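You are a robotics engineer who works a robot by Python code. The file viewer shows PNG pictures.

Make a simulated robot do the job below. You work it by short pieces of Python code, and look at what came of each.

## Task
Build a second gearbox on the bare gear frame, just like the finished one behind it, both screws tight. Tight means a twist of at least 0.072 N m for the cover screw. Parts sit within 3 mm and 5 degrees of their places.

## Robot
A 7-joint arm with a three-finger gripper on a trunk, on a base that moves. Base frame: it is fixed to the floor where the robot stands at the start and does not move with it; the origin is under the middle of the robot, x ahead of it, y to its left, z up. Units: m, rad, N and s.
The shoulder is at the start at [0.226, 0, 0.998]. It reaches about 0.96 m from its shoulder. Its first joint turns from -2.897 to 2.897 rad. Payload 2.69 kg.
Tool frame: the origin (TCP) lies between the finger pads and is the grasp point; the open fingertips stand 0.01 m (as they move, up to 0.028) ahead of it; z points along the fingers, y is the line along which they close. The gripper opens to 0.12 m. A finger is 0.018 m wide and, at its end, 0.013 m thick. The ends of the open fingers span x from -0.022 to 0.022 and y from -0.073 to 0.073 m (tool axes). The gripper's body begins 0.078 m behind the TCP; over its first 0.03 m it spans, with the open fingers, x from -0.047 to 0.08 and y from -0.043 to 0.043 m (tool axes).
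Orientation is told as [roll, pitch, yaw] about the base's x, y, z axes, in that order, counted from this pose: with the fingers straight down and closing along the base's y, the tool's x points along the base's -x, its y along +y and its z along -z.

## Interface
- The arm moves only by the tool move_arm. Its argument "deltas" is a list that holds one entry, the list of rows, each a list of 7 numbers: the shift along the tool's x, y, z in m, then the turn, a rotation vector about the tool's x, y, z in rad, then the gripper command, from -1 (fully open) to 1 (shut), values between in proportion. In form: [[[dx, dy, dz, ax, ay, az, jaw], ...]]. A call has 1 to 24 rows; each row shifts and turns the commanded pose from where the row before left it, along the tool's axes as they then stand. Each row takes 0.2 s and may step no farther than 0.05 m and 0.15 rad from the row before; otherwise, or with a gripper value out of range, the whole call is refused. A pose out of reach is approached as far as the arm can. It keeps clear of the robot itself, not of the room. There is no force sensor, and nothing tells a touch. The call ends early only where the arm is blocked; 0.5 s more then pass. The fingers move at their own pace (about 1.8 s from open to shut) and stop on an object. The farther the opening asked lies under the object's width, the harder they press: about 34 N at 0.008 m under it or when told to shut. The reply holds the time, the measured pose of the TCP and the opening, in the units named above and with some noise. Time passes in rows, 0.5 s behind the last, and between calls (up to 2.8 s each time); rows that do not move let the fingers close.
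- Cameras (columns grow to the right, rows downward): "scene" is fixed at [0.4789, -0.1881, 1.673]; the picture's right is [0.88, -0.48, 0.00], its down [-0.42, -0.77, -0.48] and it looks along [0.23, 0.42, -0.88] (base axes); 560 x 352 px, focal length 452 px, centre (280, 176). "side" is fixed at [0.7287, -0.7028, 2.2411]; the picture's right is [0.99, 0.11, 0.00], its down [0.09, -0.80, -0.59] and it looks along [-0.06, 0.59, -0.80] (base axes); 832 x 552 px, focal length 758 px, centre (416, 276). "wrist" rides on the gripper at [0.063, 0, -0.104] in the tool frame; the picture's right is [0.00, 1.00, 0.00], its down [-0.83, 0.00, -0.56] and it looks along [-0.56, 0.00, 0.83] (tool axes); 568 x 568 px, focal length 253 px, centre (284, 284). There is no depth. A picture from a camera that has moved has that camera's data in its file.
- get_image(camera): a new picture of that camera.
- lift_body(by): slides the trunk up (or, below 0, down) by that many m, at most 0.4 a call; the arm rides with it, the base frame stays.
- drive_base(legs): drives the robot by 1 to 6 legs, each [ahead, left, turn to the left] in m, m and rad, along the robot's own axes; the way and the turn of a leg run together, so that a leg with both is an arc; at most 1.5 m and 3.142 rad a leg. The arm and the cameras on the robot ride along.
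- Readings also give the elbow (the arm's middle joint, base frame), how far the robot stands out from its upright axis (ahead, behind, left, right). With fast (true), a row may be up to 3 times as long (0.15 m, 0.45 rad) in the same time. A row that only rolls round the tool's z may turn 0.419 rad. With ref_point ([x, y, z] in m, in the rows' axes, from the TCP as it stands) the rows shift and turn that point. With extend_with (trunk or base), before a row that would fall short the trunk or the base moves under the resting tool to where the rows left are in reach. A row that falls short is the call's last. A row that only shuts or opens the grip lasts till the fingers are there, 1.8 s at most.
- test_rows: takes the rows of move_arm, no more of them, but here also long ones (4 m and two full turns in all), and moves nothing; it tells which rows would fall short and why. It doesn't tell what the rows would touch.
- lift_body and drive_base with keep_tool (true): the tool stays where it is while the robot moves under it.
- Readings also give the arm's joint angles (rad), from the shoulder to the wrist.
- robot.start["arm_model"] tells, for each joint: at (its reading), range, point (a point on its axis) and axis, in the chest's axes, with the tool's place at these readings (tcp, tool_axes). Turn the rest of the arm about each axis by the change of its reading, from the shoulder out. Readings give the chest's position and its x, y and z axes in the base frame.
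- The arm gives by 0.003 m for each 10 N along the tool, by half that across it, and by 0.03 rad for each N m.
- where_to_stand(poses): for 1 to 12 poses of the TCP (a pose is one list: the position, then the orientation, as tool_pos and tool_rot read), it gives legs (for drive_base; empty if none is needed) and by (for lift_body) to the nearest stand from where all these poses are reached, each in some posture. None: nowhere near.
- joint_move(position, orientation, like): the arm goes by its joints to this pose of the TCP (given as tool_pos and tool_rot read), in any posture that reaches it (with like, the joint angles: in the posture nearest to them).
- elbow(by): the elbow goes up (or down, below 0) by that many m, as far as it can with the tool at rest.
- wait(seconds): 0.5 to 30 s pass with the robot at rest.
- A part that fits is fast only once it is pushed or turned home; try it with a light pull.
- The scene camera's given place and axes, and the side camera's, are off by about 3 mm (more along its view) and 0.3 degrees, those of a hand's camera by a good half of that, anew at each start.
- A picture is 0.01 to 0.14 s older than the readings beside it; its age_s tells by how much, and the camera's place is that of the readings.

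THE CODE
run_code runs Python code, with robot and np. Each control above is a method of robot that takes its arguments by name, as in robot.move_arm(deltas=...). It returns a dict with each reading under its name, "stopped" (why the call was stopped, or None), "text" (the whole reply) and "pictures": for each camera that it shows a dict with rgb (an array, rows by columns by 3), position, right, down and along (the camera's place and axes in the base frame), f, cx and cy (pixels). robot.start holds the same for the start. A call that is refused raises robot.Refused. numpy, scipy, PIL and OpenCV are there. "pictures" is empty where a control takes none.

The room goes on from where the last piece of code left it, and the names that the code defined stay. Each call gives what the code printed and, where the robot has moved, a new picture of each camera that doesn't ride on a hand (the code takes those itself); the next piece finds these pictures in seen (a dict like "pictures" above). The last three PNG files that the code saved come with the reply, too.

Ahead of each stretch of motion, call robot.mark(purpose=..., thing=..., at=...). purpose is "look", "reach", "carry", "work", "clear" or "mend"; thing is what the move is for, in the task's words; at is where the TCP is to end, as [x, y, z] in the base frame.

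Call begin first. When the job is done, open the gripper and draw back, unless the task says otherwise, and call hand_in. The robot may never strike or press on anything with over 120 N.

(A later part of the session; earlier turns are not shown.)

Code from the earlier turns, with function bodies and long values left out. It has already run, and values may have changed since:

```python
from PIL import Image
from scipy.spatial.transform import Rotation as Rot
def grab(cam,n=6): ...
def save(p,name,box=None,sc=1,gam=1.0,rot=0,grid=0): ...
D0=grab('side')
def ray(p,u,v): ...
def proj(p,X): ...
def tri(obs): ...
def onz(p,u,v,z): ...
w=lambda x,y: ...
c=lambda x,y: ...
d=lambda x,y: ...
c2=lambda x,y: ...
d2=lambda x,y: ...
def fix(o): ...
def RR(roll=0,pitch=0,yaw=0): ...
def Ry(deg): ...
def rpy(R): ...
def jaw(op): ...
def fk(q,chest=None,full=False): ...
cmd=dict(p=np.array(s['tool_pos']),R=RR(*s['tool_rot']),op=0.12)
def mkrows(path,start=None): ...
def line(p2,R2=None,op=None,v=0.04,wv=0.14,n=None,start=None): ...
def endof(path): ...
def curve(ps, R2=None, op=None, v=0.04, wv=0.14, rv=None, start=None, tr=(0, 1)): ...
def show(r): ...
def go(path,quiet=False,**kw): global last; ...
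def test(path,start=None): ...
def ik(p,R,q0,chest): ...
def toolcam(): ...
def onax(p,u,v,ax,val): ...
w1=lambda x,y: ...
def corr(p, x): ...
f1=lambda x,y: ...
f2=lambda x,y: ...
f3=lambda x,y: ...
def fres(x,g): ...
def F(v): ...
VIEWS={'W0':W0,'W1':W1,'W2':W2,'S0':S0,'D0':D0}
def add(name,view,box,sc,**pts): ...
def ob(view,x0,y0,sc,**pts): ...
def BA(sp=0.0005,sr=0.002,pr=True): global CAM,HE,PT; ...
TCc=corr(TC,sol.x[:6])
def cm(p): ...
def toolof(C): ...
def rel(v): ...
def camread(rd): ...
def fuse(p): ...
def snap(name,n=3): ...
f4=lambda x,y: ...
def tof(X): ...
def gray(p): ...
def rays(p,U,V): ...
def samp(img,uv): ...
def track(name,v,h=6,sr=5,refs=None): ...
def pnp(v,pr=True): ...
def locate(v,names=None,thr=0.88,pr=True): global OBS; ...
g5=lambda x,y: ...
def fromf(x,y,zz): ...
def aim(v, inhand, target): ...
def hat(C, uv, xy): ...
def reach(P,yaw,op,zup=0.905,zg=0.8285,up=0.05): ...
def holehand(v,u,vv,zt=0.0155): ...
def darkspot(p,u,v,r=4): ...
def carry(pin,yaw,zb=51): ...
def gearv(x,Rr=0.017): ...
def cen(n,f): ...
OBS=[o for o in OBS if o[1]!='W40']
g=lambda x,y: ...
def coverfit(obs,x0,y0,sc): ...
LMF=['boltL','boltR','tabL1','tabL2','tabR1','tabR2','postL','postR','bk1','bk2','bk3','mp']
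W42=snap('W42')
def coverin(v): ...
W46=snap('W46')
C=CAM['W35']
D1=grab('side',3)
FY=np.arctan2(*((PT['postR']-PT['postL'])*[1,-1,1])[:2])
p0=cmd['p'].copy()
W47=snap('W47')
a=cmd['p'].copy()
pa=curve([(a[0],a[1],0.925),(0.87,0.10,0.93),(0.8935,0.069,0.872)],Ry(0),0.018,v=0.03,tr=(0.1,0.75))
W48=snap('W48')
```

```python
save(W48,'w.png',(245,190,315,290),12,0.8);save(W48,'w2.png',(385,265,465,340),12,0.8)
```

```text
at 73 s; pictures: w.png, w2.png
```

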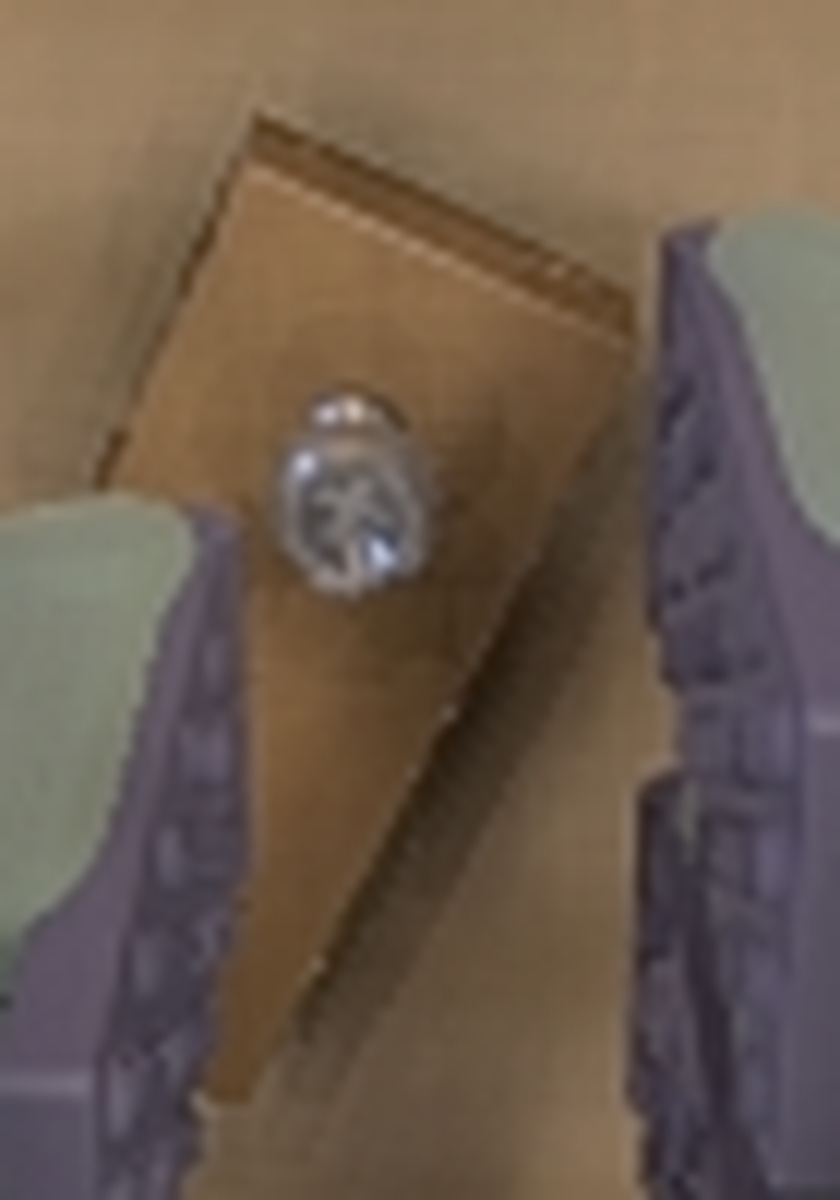

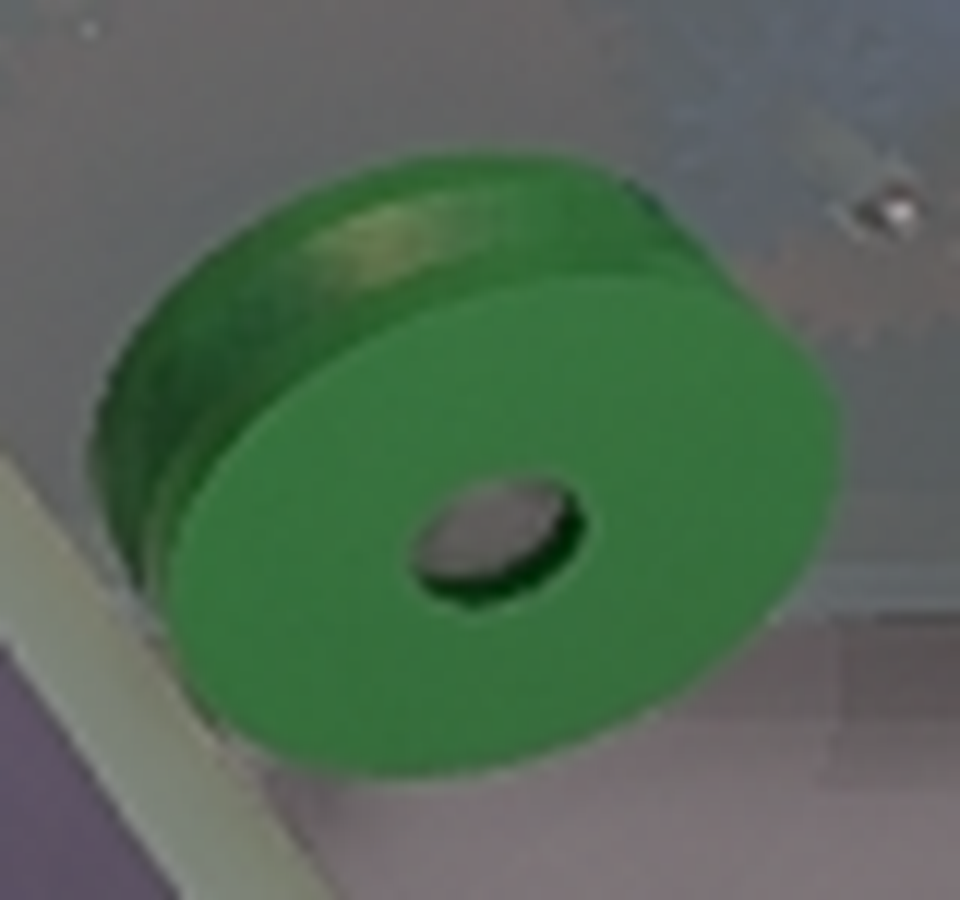

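```python
ob('W48',245,190,12,bk3=(250,163),bk1=(633,345),s1=(350,522))
ob('W48',385,265,12,mp=(500,540))
BA(sp=0.0007,sr=0.0015,pr=False)
for k in ['s1','s2','bk1','bk3','mp','postL']: print(k,PT[k])
C=CAM['W48'];g=lambda x,y:(245+x/12,190+y/12)
print('head',np.linalg.norm(onz(C,*g(270,505),0.8195)-onz(C,*g(437,505),0.8195)),onz(C,*g(353,505),0.8195),'shank hole',np.linalg.norm(onz(C,*g(303,435),0.8115)-onz(C,*g(404,435),0.8115)))
p,R=toolof(C);print(p,p-cmd['p'])
# overlay a head model on the close view of the model's screw
from PIL import ImageDraw
def overlay(v,box,sc,circles,name,gam=0.7,segs=()):
    save(VIEWS[v],name,box,sc,gam);im=Image.open(name).convert('RGB');dr=ImageDraw.Draw(im)
    for cen_,rad,col in circles:
        t=np.linspace(0,2*np.pi,60);P=np.asarray(cen_)+rad*np.stack([np.cos(t),np.sin(t),0*t],1)
        uv=(proj(CAM[v],P)-box[:2])*sc;dr.line([tuple(a) for a in uv],fill=col,width=1)
    im.save(name)
msl=tri([(CAM['W40'],480+610/11,160+382/11),(CAM['W14'],430+826/6,205+187/6),(CAM['S0'],265+640/7,100+129/7),(CAM['W1'],120+822/8,230+897/8)]);print(msl)
m=onz(CAM['W40'],480+610/11,160+382/11,0.8485)
overlay('W40',(495,165,560,220),16,[(m,0.0033,'red'),(m-[0,0,0.0038],0.00475,'yellow'),(m-[0,0,0.0015],0.00475,'cyan')],'w.png')
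m=PT['s1']
overlay('W35',(440,310,510,355),16,[(m,0.0033,'red'),(m-[0,0,0.0038],0.00475,'yellow'),(m-[0,0,0.0015],0.00475,'cyan'),((m[0],m[1],0.8114),0.0025,'lime')],'w2.png')
overlay('W48',(255,210,295,250),24,[(m,0.0033,'red'),(m-[0,0,0.0038],0.00475,'yellow'),(m-[0,0,0.0015],0.00475,'cyan'),((m[0],m[1],0.8114),0.0025,'lime')],'w3.png')
```

```text
s1 [0.8937 0.0651 0.822 ]
s2 [0.9226 0.0511 0.8218]
bk1 [0.8877 0.0805 0.8109]
bk3 [0.8782 0.0599 0.8113]
mp [0.9267 0.156  0.858 ]
postL [0.7326 0.245  0.8418]
head 0.008972754548893925 [0.8939 0.0653 0.8195] shank hole 0.0056316989203349975
[0.8927 0.0702 0.872 ] [-0.0008  0.0012  0.    ]
(array([0.9147, 0.2534, 0.8507]), [[-1.72, 0.49], [1.53, -0.47], [0.15, -0.15], [-0.17, -0.28]])
at 73 s; pictures: w.png, w2.png, w3.png
```

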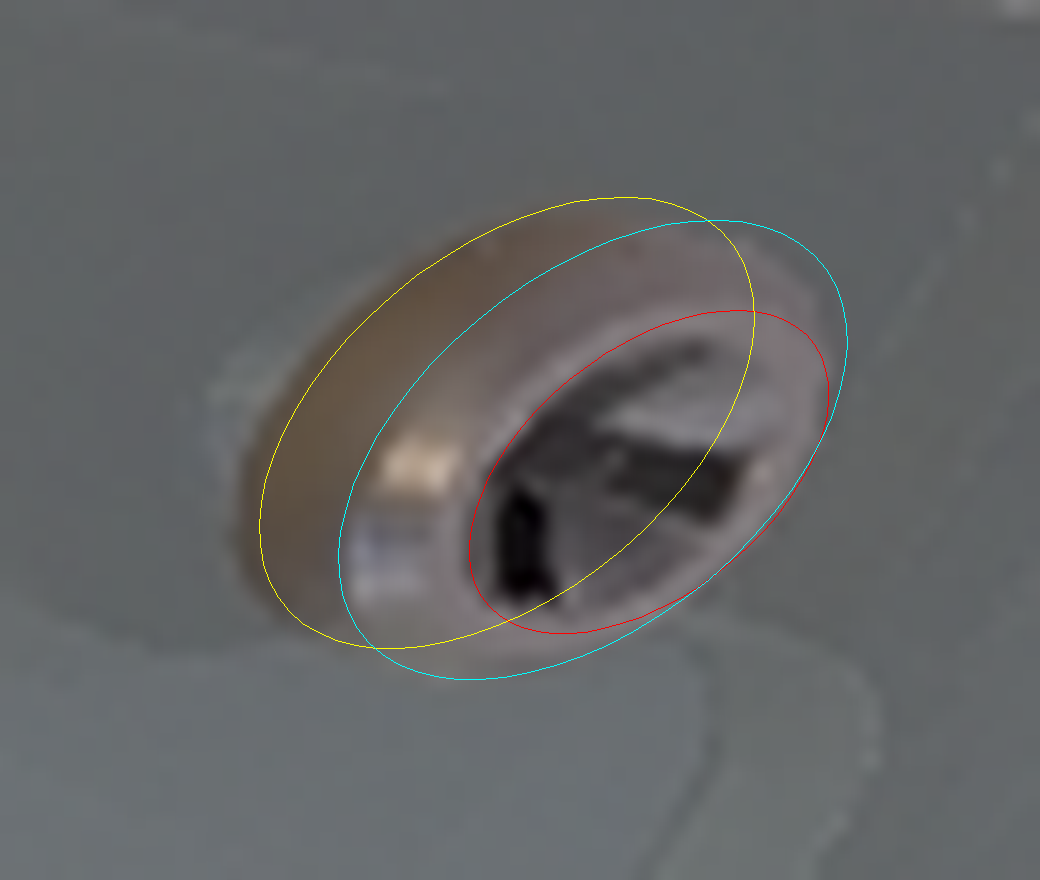

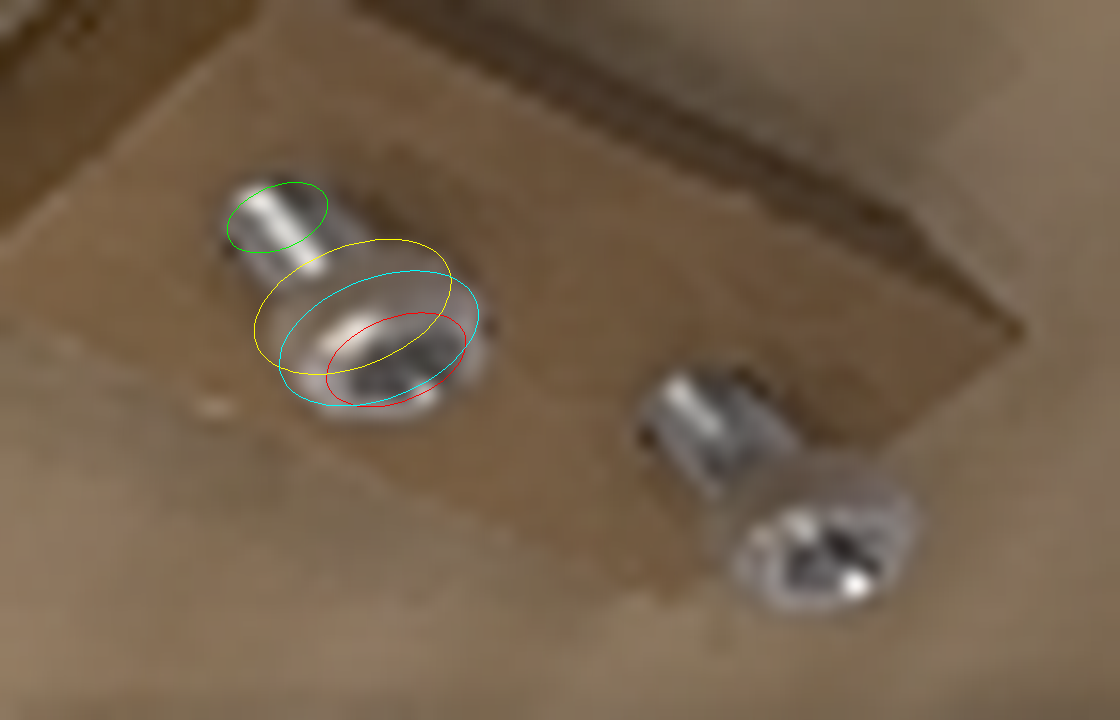

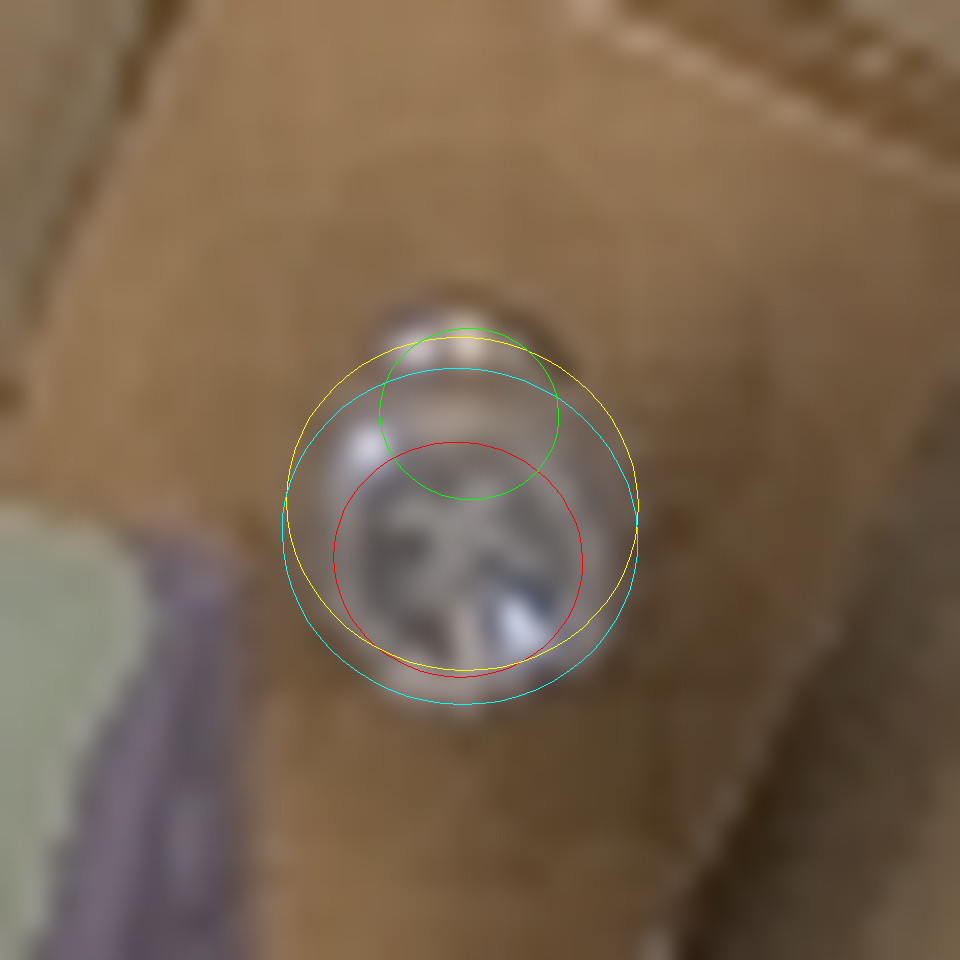

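```python
hs=onz(C,*g(353,505),0.8205);print(hs)
pt=cmd['p']+(np.array([hs[0],hs[1]-0.0012,0])-p);pt[2]=0.8448
pa=line(pt+[0,0,0.012],op=0.016,n=2);pa+=line(pt,start=endof(pa),n=2)
r=go(pa)
W49=snap('W49');locate('W49',['bk1','bk2','bk3','s1','mp'],0.8);save(W49,'w.png',(245,200,315,300),11,0.7);save(W49,'w2.png',None,2,0.7)
```

```text
[0.8935 0.0653 0.8205]
t 73.9 pos [0.8941 0.0631 0.842 ] rot [0.11 0.06 0.17] op 0.0156 stop None
  err mm [-0.2  0.2 -2.8] deg [0.11 0.06 0.17] q [0.979, 1.672, -1.473, 1.473, -1.478, 1.676, -2.637] chest [0.2359, 0.1974, 0.9977]
W49 n 2 [ 0.7  0.3 -0.1 -0.2  0.4  0.2] {'bk3': 0.02, 'mp': 0.01}
  TCP in frame [ 153.08 -122.05   42.87] [ 0.09 -0.11  0.04] off cmd [-0.41  0.93  0.07] dropped ['bk2']
at 74 s; pictures: scene, side, w.png, w2.png
```

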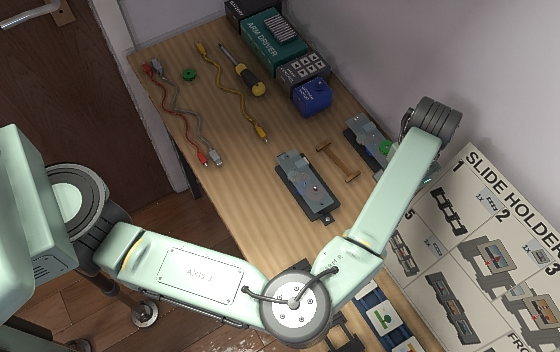

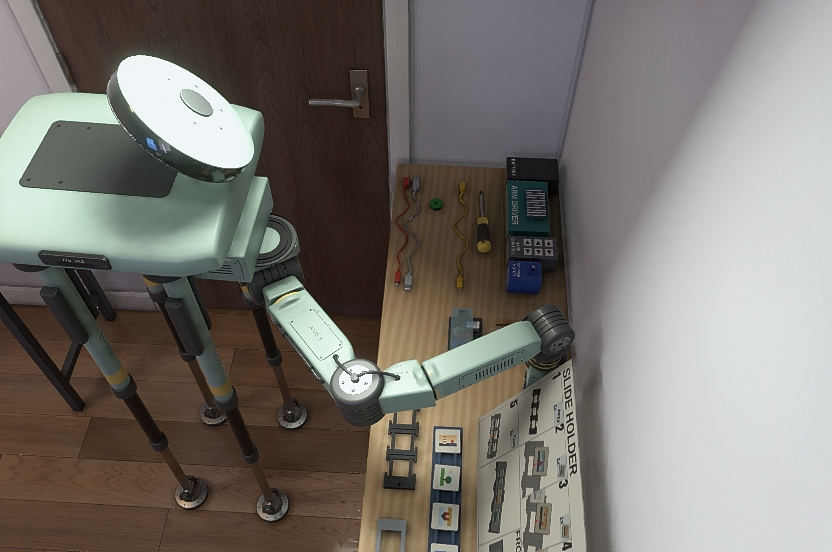

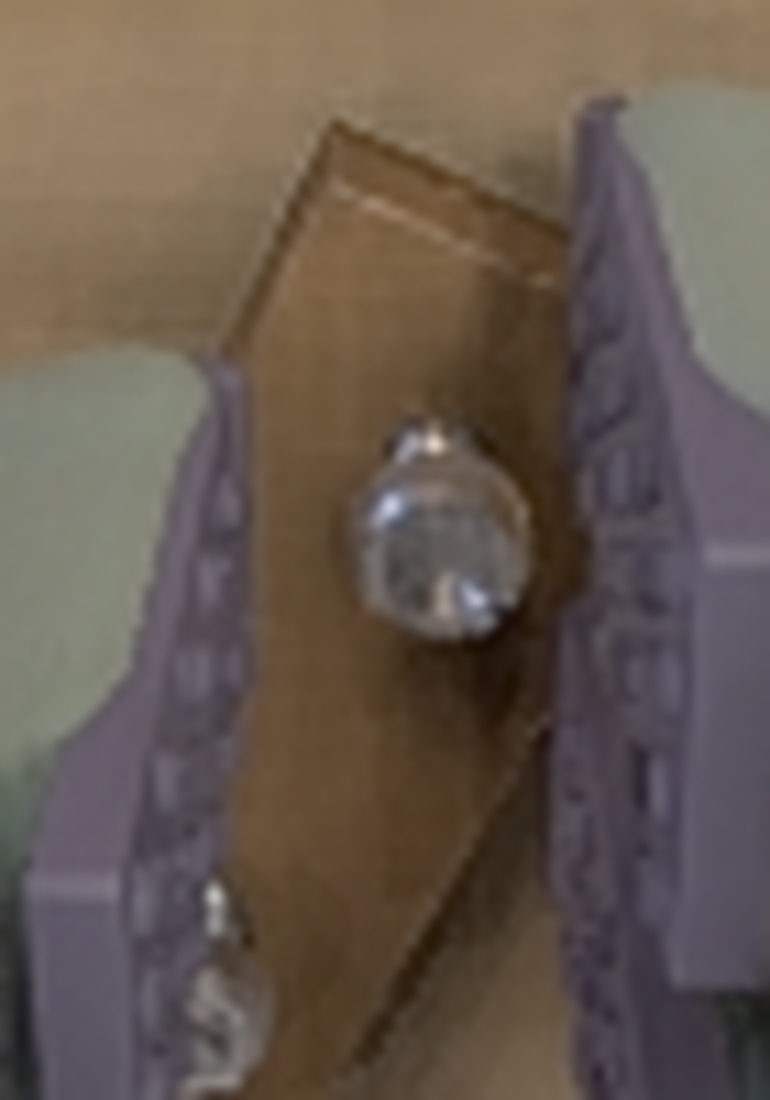

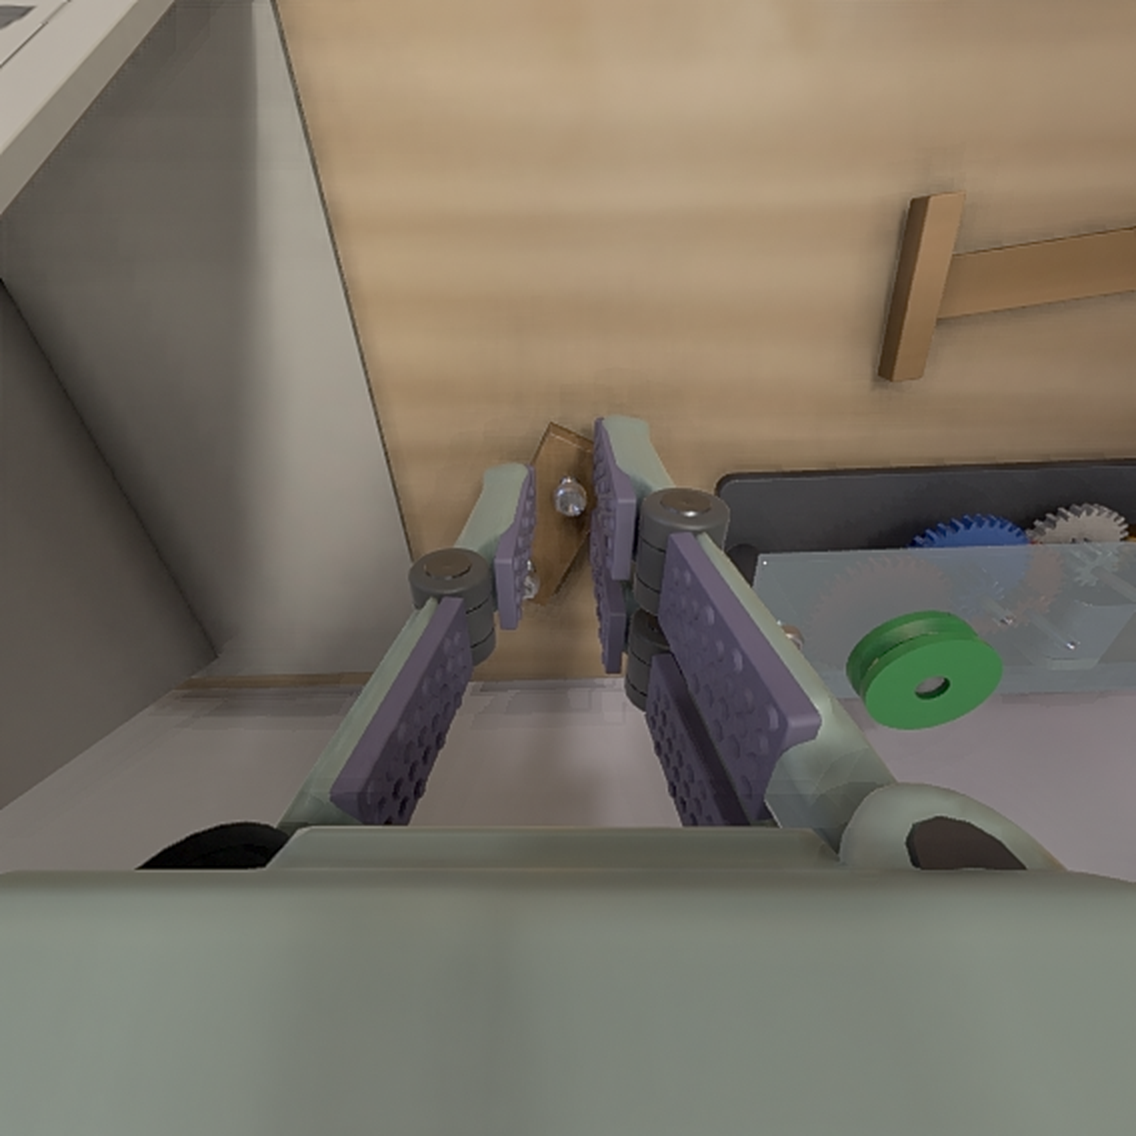

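```python
print(onax(TCc,285.1,249.7,2,0.024)*1e3)
r=go([(cmd['p'].copy(),cmd['R'],0.004)])
W50=snap('W50');save(W50,'w.png',(245,200,315,300),11,0.6)
```

```text
[ 0.204   1.6493 24.    ]
t 74.6 pos [0.894  0.0631 0.8422] rot [0.11 0.06 0.17] op 0.0052 stop None
  err mm [-0.3  0.2 -2.6] deg [0.11 0.06 0.17] q [0.979, 1.672, -1.473, 1.473, -1.477, 1.676, -2.637] chest [0.2358, 0.1974, 0.9977]
at 75 s; pictures: scene, side, w.png
```

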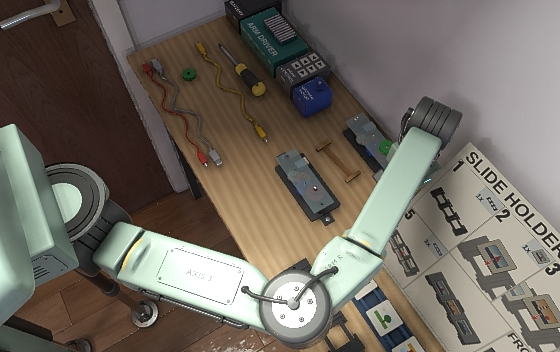

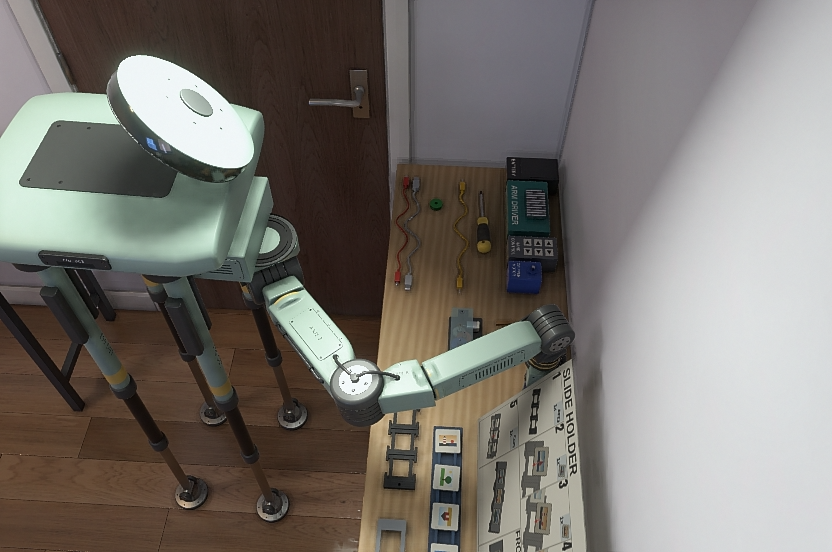

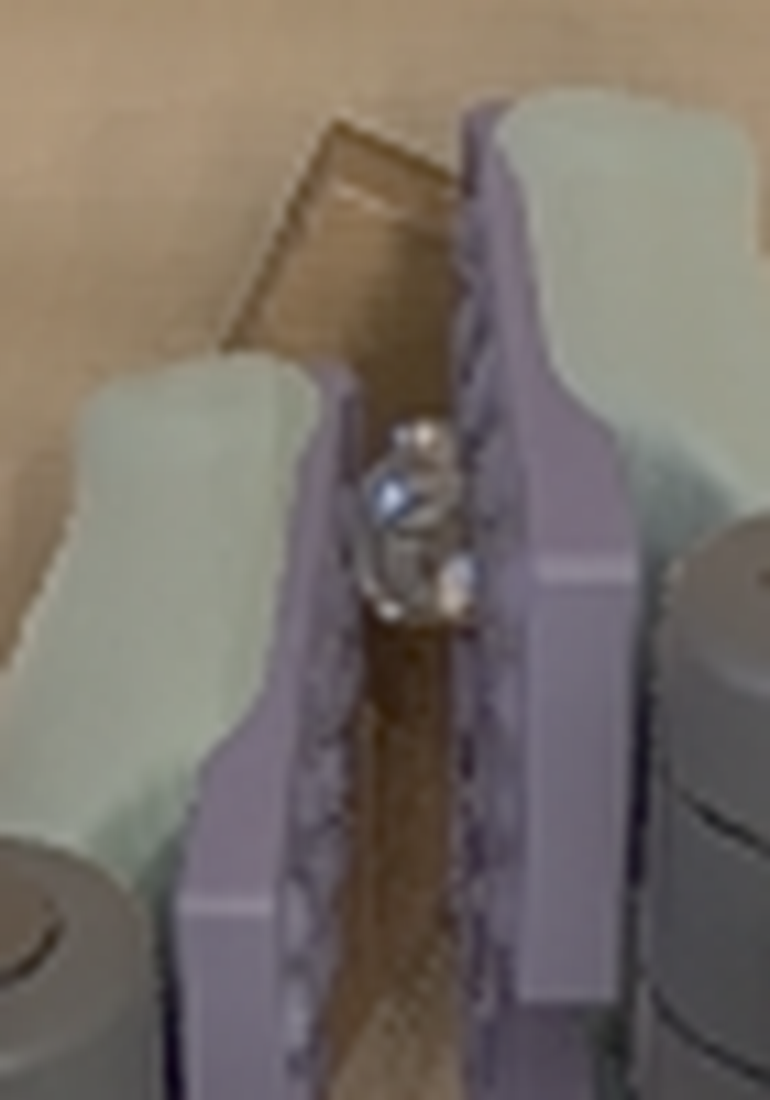

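```python
robot.mark(purpose='carry',thing='first cover screw',at=list(fromf(0,-66,82)))
p0=cmd['p'].copy()
pa=line(p0+[0,0,0.012],n=3);pa+=line(p0+[-0.004,0.005,0.03],start=endof(pa),n=2)
r=go(pa)
W51=snap('W51');save(W51,'w.png',(245,200,315,300),11,0.6);save(W51,'w2.png',None,2,0.7)
```

```text
t 76.0 pos [0.8907 0.0685 0.8732] rot [ 0.11 -0.06  0.17] op 0.0052 stop None
  err mm [ 0.4  0.6 -1.6] deg [ 0.11 -0.06  0.17] q [0.977, 1.714, -1.438, 1.475, -1.44, 1.714, -2.625] chest [0.2358, 0.1974, 0.9977]
at 76 s; pictures: scene, side, w.png, w2.png
```

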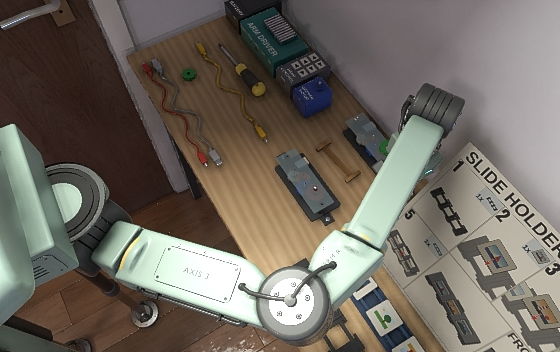

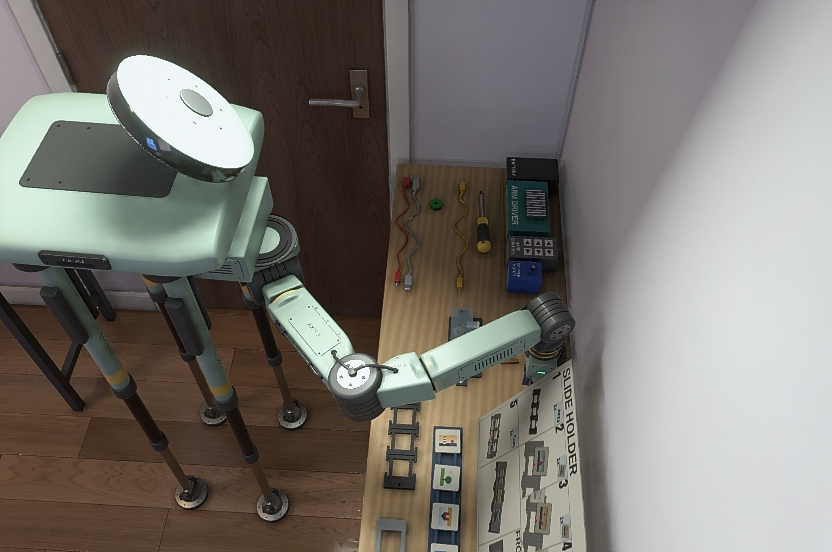

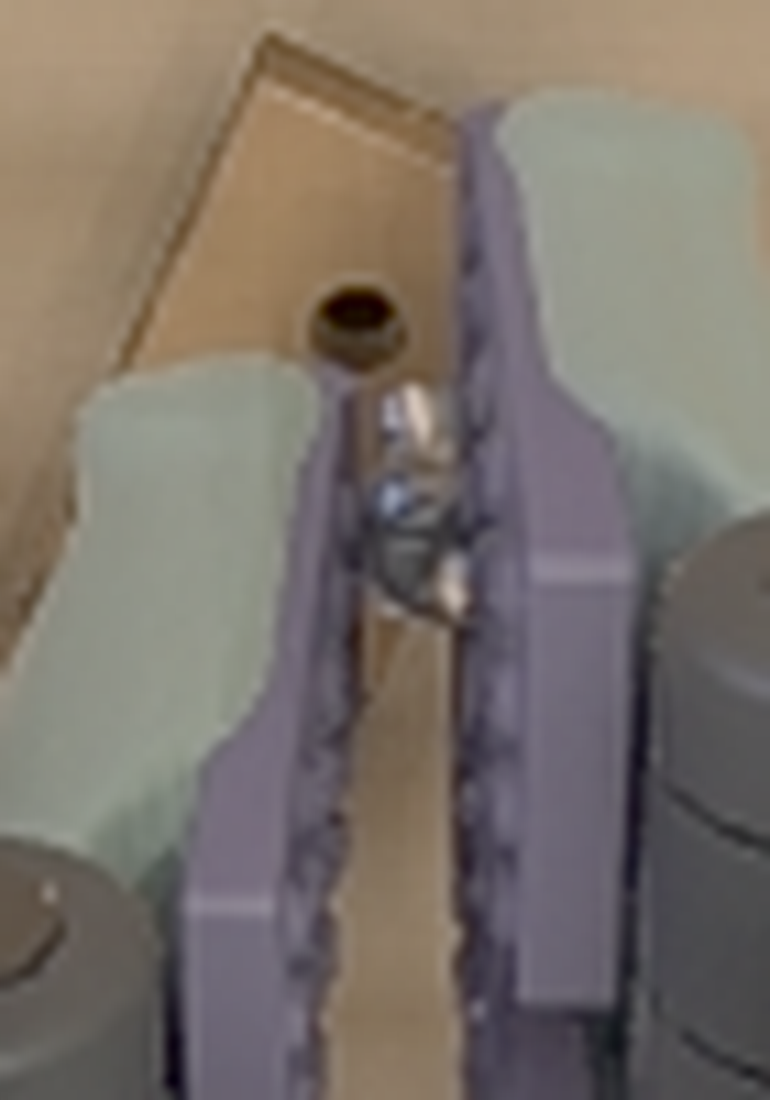

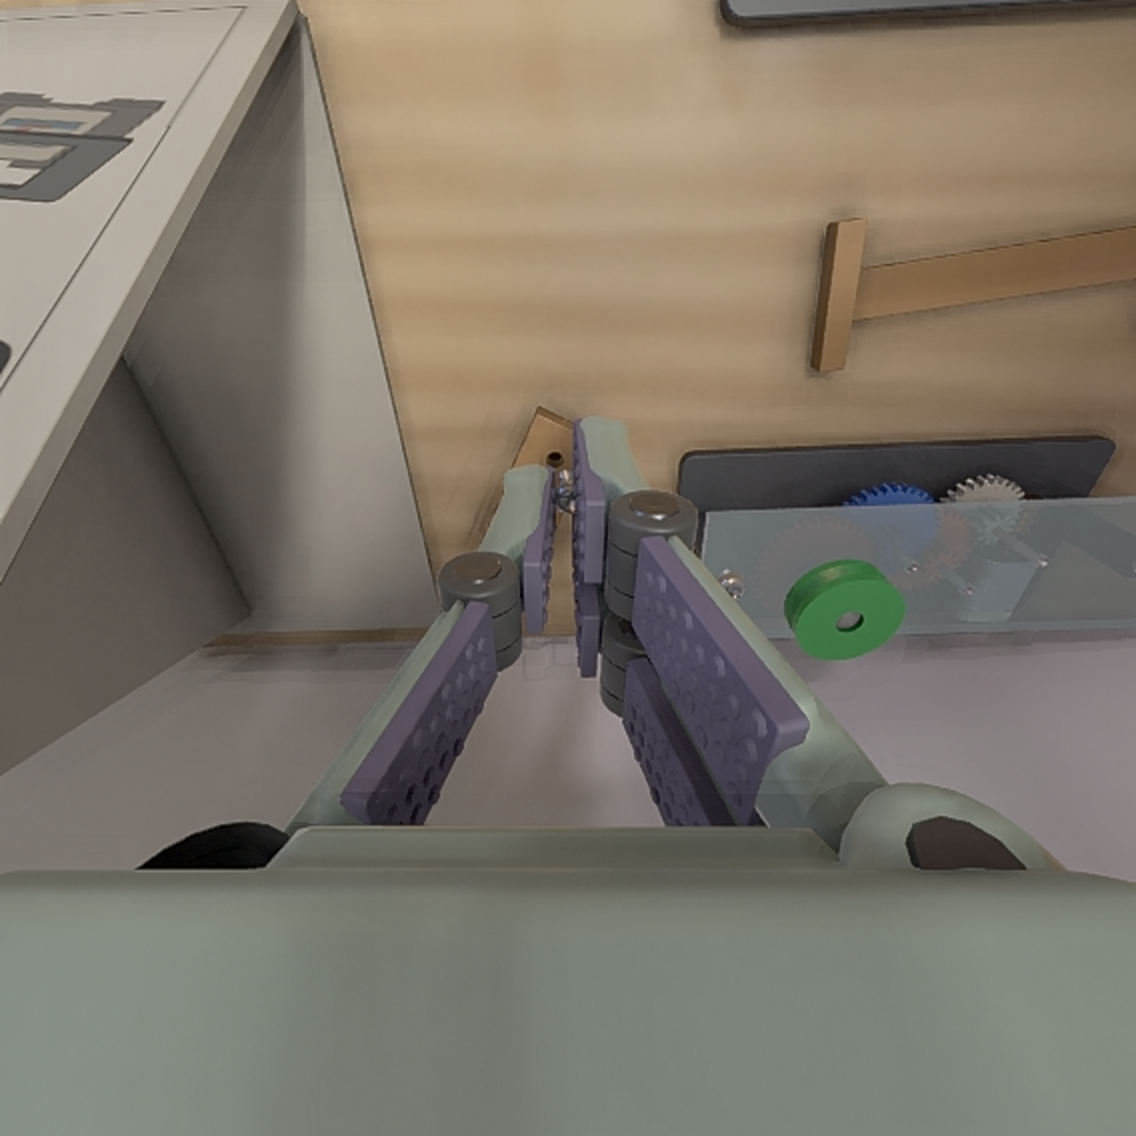

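```python
p0=cmd['p'].copy();P=fromf(0,-66.1,94)-Ry(25)@np.array([0.0005,0.0015,0])-[-0.0005,0.001,0.0015]
pa=curve([(0.87,0.095,0.915),(0.78,0.11,0.92),P+[0,0,0.008]],Ry(25),v=0.03,tr=(0.35,0.95))
pa+=line(P,start=endof(pa),n=2);test(pa)
r=go(pa)
W52=snap('W52');locate('W52',['boltR','boltL','tabR1','tabR2','tabL1','tabL2','postL','postR','bk1','bk2','bk3','mp','shaft'],0.8);save(W52,'w.png',(245,190,315,290),11,0.7);save(W52,'w2.png',None,2,0.7)
```

```text
every row is in reach
t 78.1 pos [0.7394 0.1115 0.8941] rot [-0.11  0.17 25.1 ] op 0.0052 stop None
  err mm [-0.6  0.8 -0.4] deg [-0.18  0.11  0.1 ] q [1.244, 1.695, -1.283, 2.051, -1.325, 1.768, -2.728] chest [0.2359, 0.1974, 0.9977]
W52 n 3 [ 0.4  0.8  0.8 -0.6  0.6 -0.2] {'tabR1': 0.28, 'tabR2': 0.33, 'tabL1': 0.0}
  TCP in frame [  1.45 -66.25  93.18] [-0.1   0.02 25.  ] off cmd [-0.13  2.06  0.68] dropped ['postR']
at 78 s; pictures: scene, side, w.png, w2.png
```

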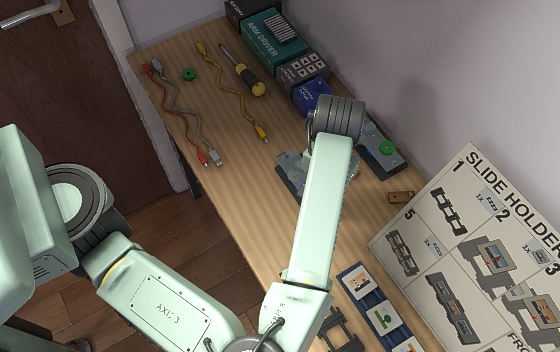

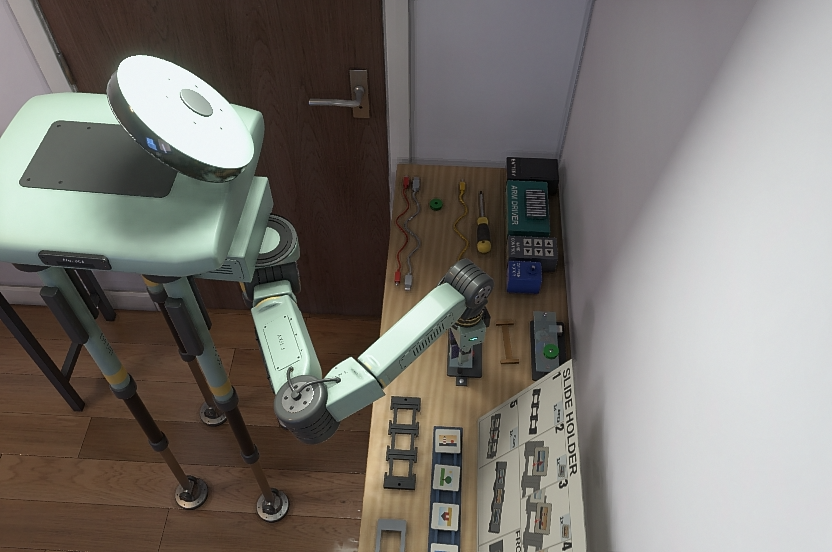

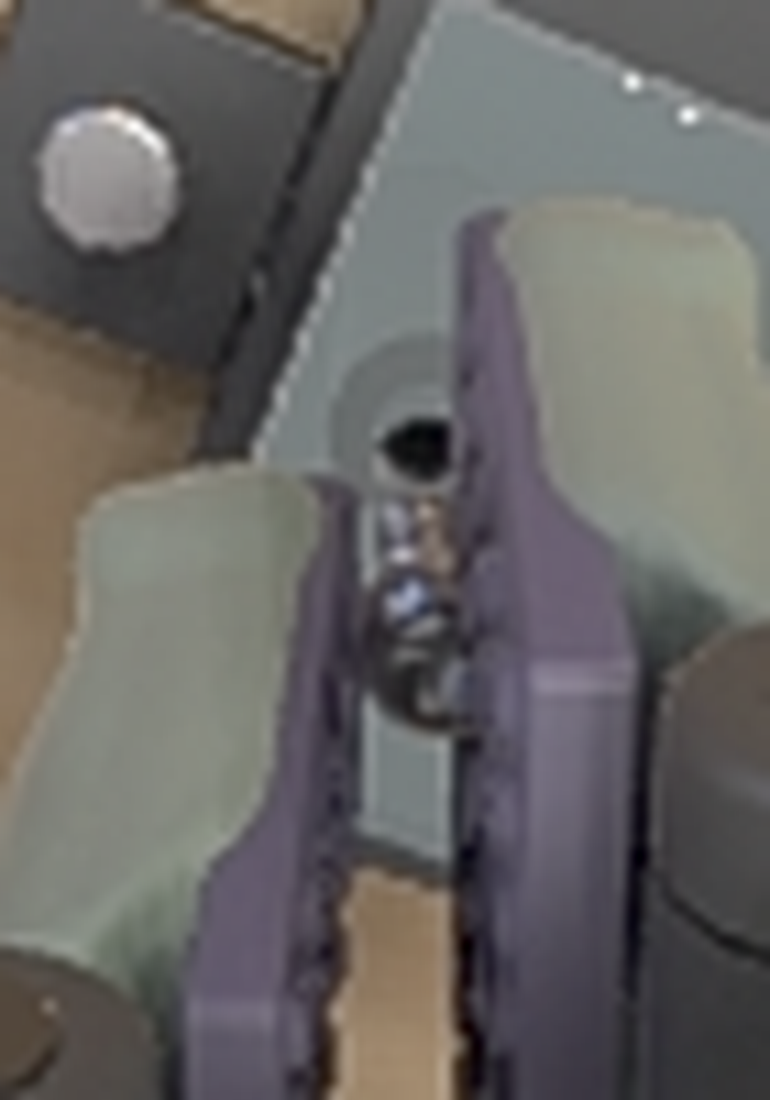

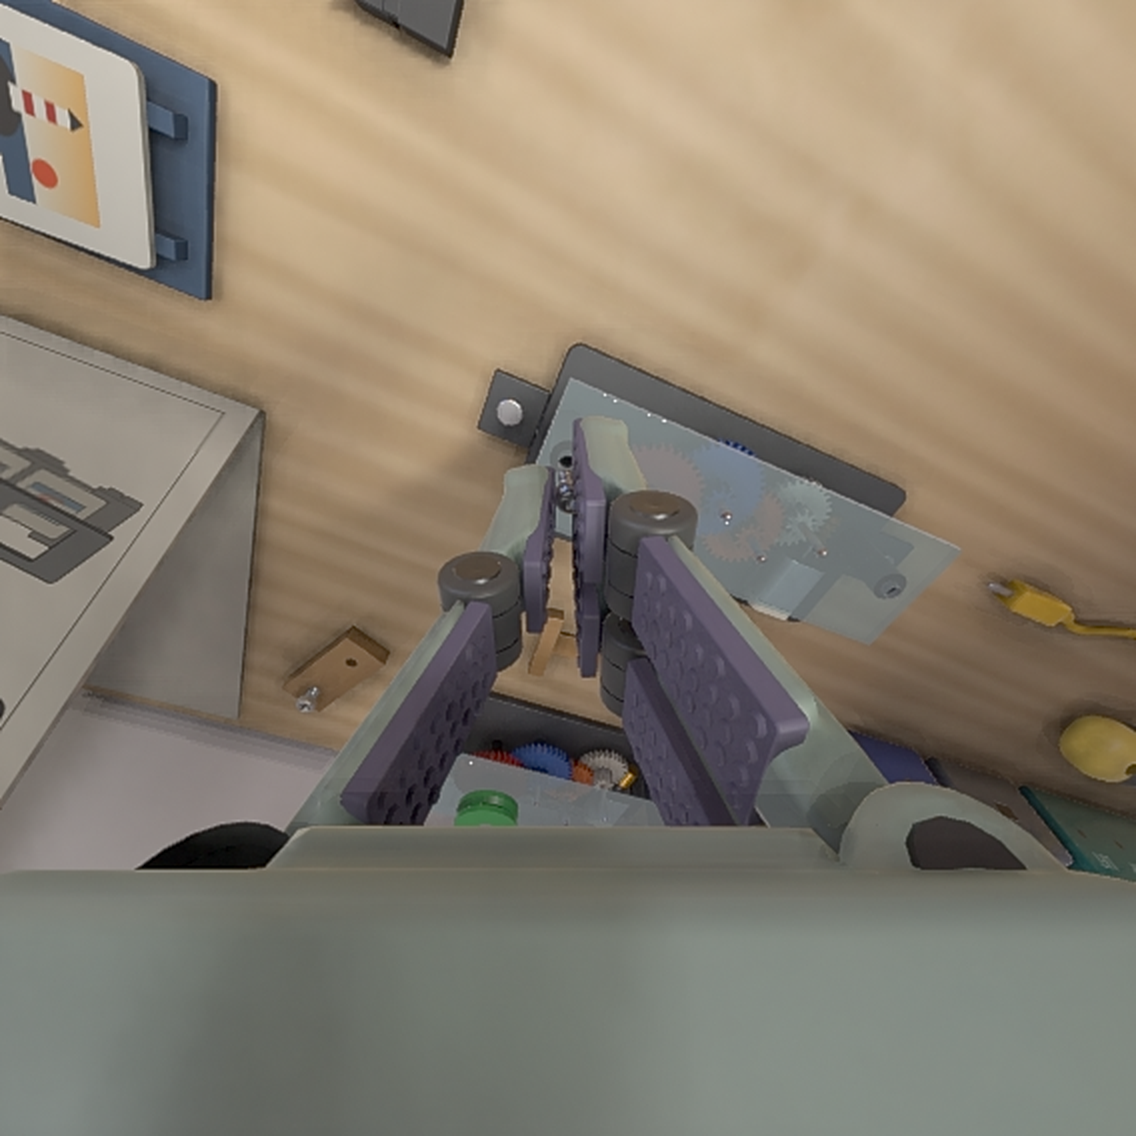

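```python
ob('W52',245,190,11,boltR=(108,178));ob('W52',0,0,2,bk1=(389,659),bk3=(353,633),s2=(303,706))
pnp('W52');p,R=toolof(CAM['W52']);print(tof(p))
g=lambda x,y:(245+x/11,190+y/11)
for zt in (0.036,0.038,0.040,0.042): print('tip near edge',onax(TCc,*g(415,490),2,zt)*1e3,'left edge',onax(TCc,*g(374,530),2,zt-0.001)*1e3)
for zt in (0.0217,0.023): print('head far edge',onax(TCc,*g(440,735),2,zt)*1e3,'left',onax(TCc,*g(360,650),2,zt+0.002)*1e3)
print('head near edge',onax(TCc,*g(430,562),2,0.026)*1e3)
print('post in tool',R.T@(PT['postR']-p)*1e3,(proj(CAM['W52'],PT['postR'])-[245,190])*11)
save(W52,'w.png',(268,220,298,262),28,0.8);save(W51,'w2.png',(268,220,298,262),28,0.7)
```

```text
W52 n 7 [ 0.2  0.8  0.5 -0.5  0.6  0.2] {'tabR1': 0.31, 'tabR2': 0.61, 'tabL1': 0.06, 'boltR': 1.02, 'bk1': 3.23, 'bk3': 3.86, 's2': 0.51}
[  1.39 -66.5   93.37]
tip near edge [ 4.0409  0.2787 36.    ] left edge [ 2.2015 -1.8717 35.    ]
tip near edge [ 3.2108  0.2719 38.    ] left edge [ 1.3385 -1.9099 37.    ]
tip near edge [ 2.3806  0.2652 40.    ] left edge [ 0.4754 -1.9481 39.    ]
tip near edge [ 1.5504  0.2584 42.    ] left edge [-0.3877 -1.9863 41.    ]
head far edge [-2.9726  1.6146 21.7   ] left [ 0.69   -2.3814 23.7   ]
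head far edge [-3.6483  1.6238 23.    ] left [ 0.0629 -2.4137 25.    ]
head near edge [ 4.4024  1.069  26.    ]
post in tool [ 1.0662  0.8468 53.891 ] [425.982  418.5701]
at 78 s; pictures: w.png, w2.png
```

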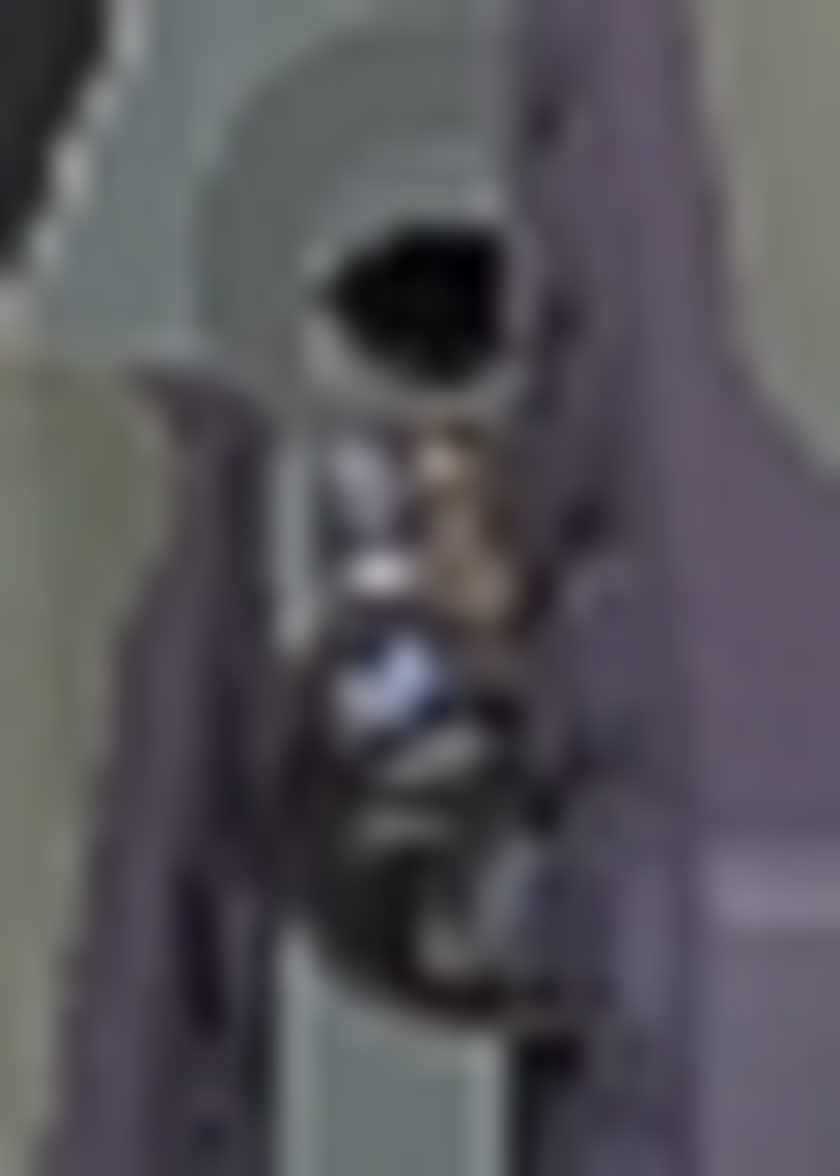

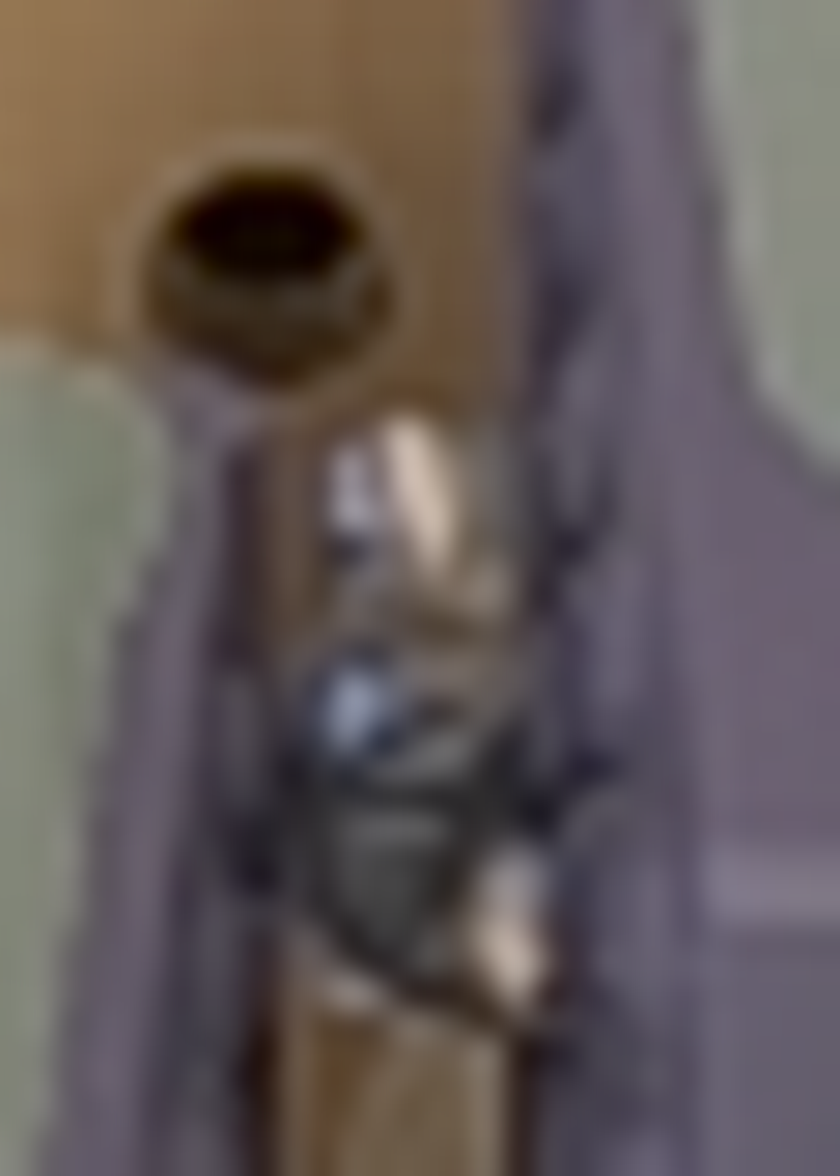

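```python
OBS=[o for o in OBS if not(o[1]=='W52' and o[0] in('bk1','bk3'))]
ob('W52',268,220,28,postR=(440,270));pnp('W52')
r=go(line(cmd['p']+cmd['R']@np.array([-0.0006,0.0003,0.010]),n=3))
LMS=['boltR','tabR1','tabR2','tabL1','s2']
W53=snap('W53');locate('W53',LMS,0.85);save(W53,'w.png',(268,220,298,262),28,0.8)
```

```text
W52 n 6 [ 0.   0.5  0.7 -0.8  1.2  1. ] {'tabR1': 0.58, 'tabR2': 0.62, 'tabL1': 0.11, 'boltR': 0.79, 's2': 0.13, 'postR': 1.25}
t 79.1 pos [0.74   0.1125 0.8841] rot [-0.11  0.23 24.81] op 0.0052 stop None
  err mm [-0.5  1.3 -0.4] deg [-0.2   0.16 -0.19] q [1.246, 1.682, -1.302, 2.058, -1.344, 1.756, -2.728] chest [0.2358, 0.1974, 0.9977]
W53 n 4 [ 0.2  0.5  0.8 -0.3  1.1 -2.1] {'boltR': 0.94, 'tabR1': 0.42, 'tabR2': 0.54, 'tabL1': 0.1}
  TCP in frame [  1.84 -66.74  83.12] [-0.15  0.06 24.93] off cmd [-0.14  1.07  0.62] dropped []
at 79 s; pictures: scene, side, w.png
```

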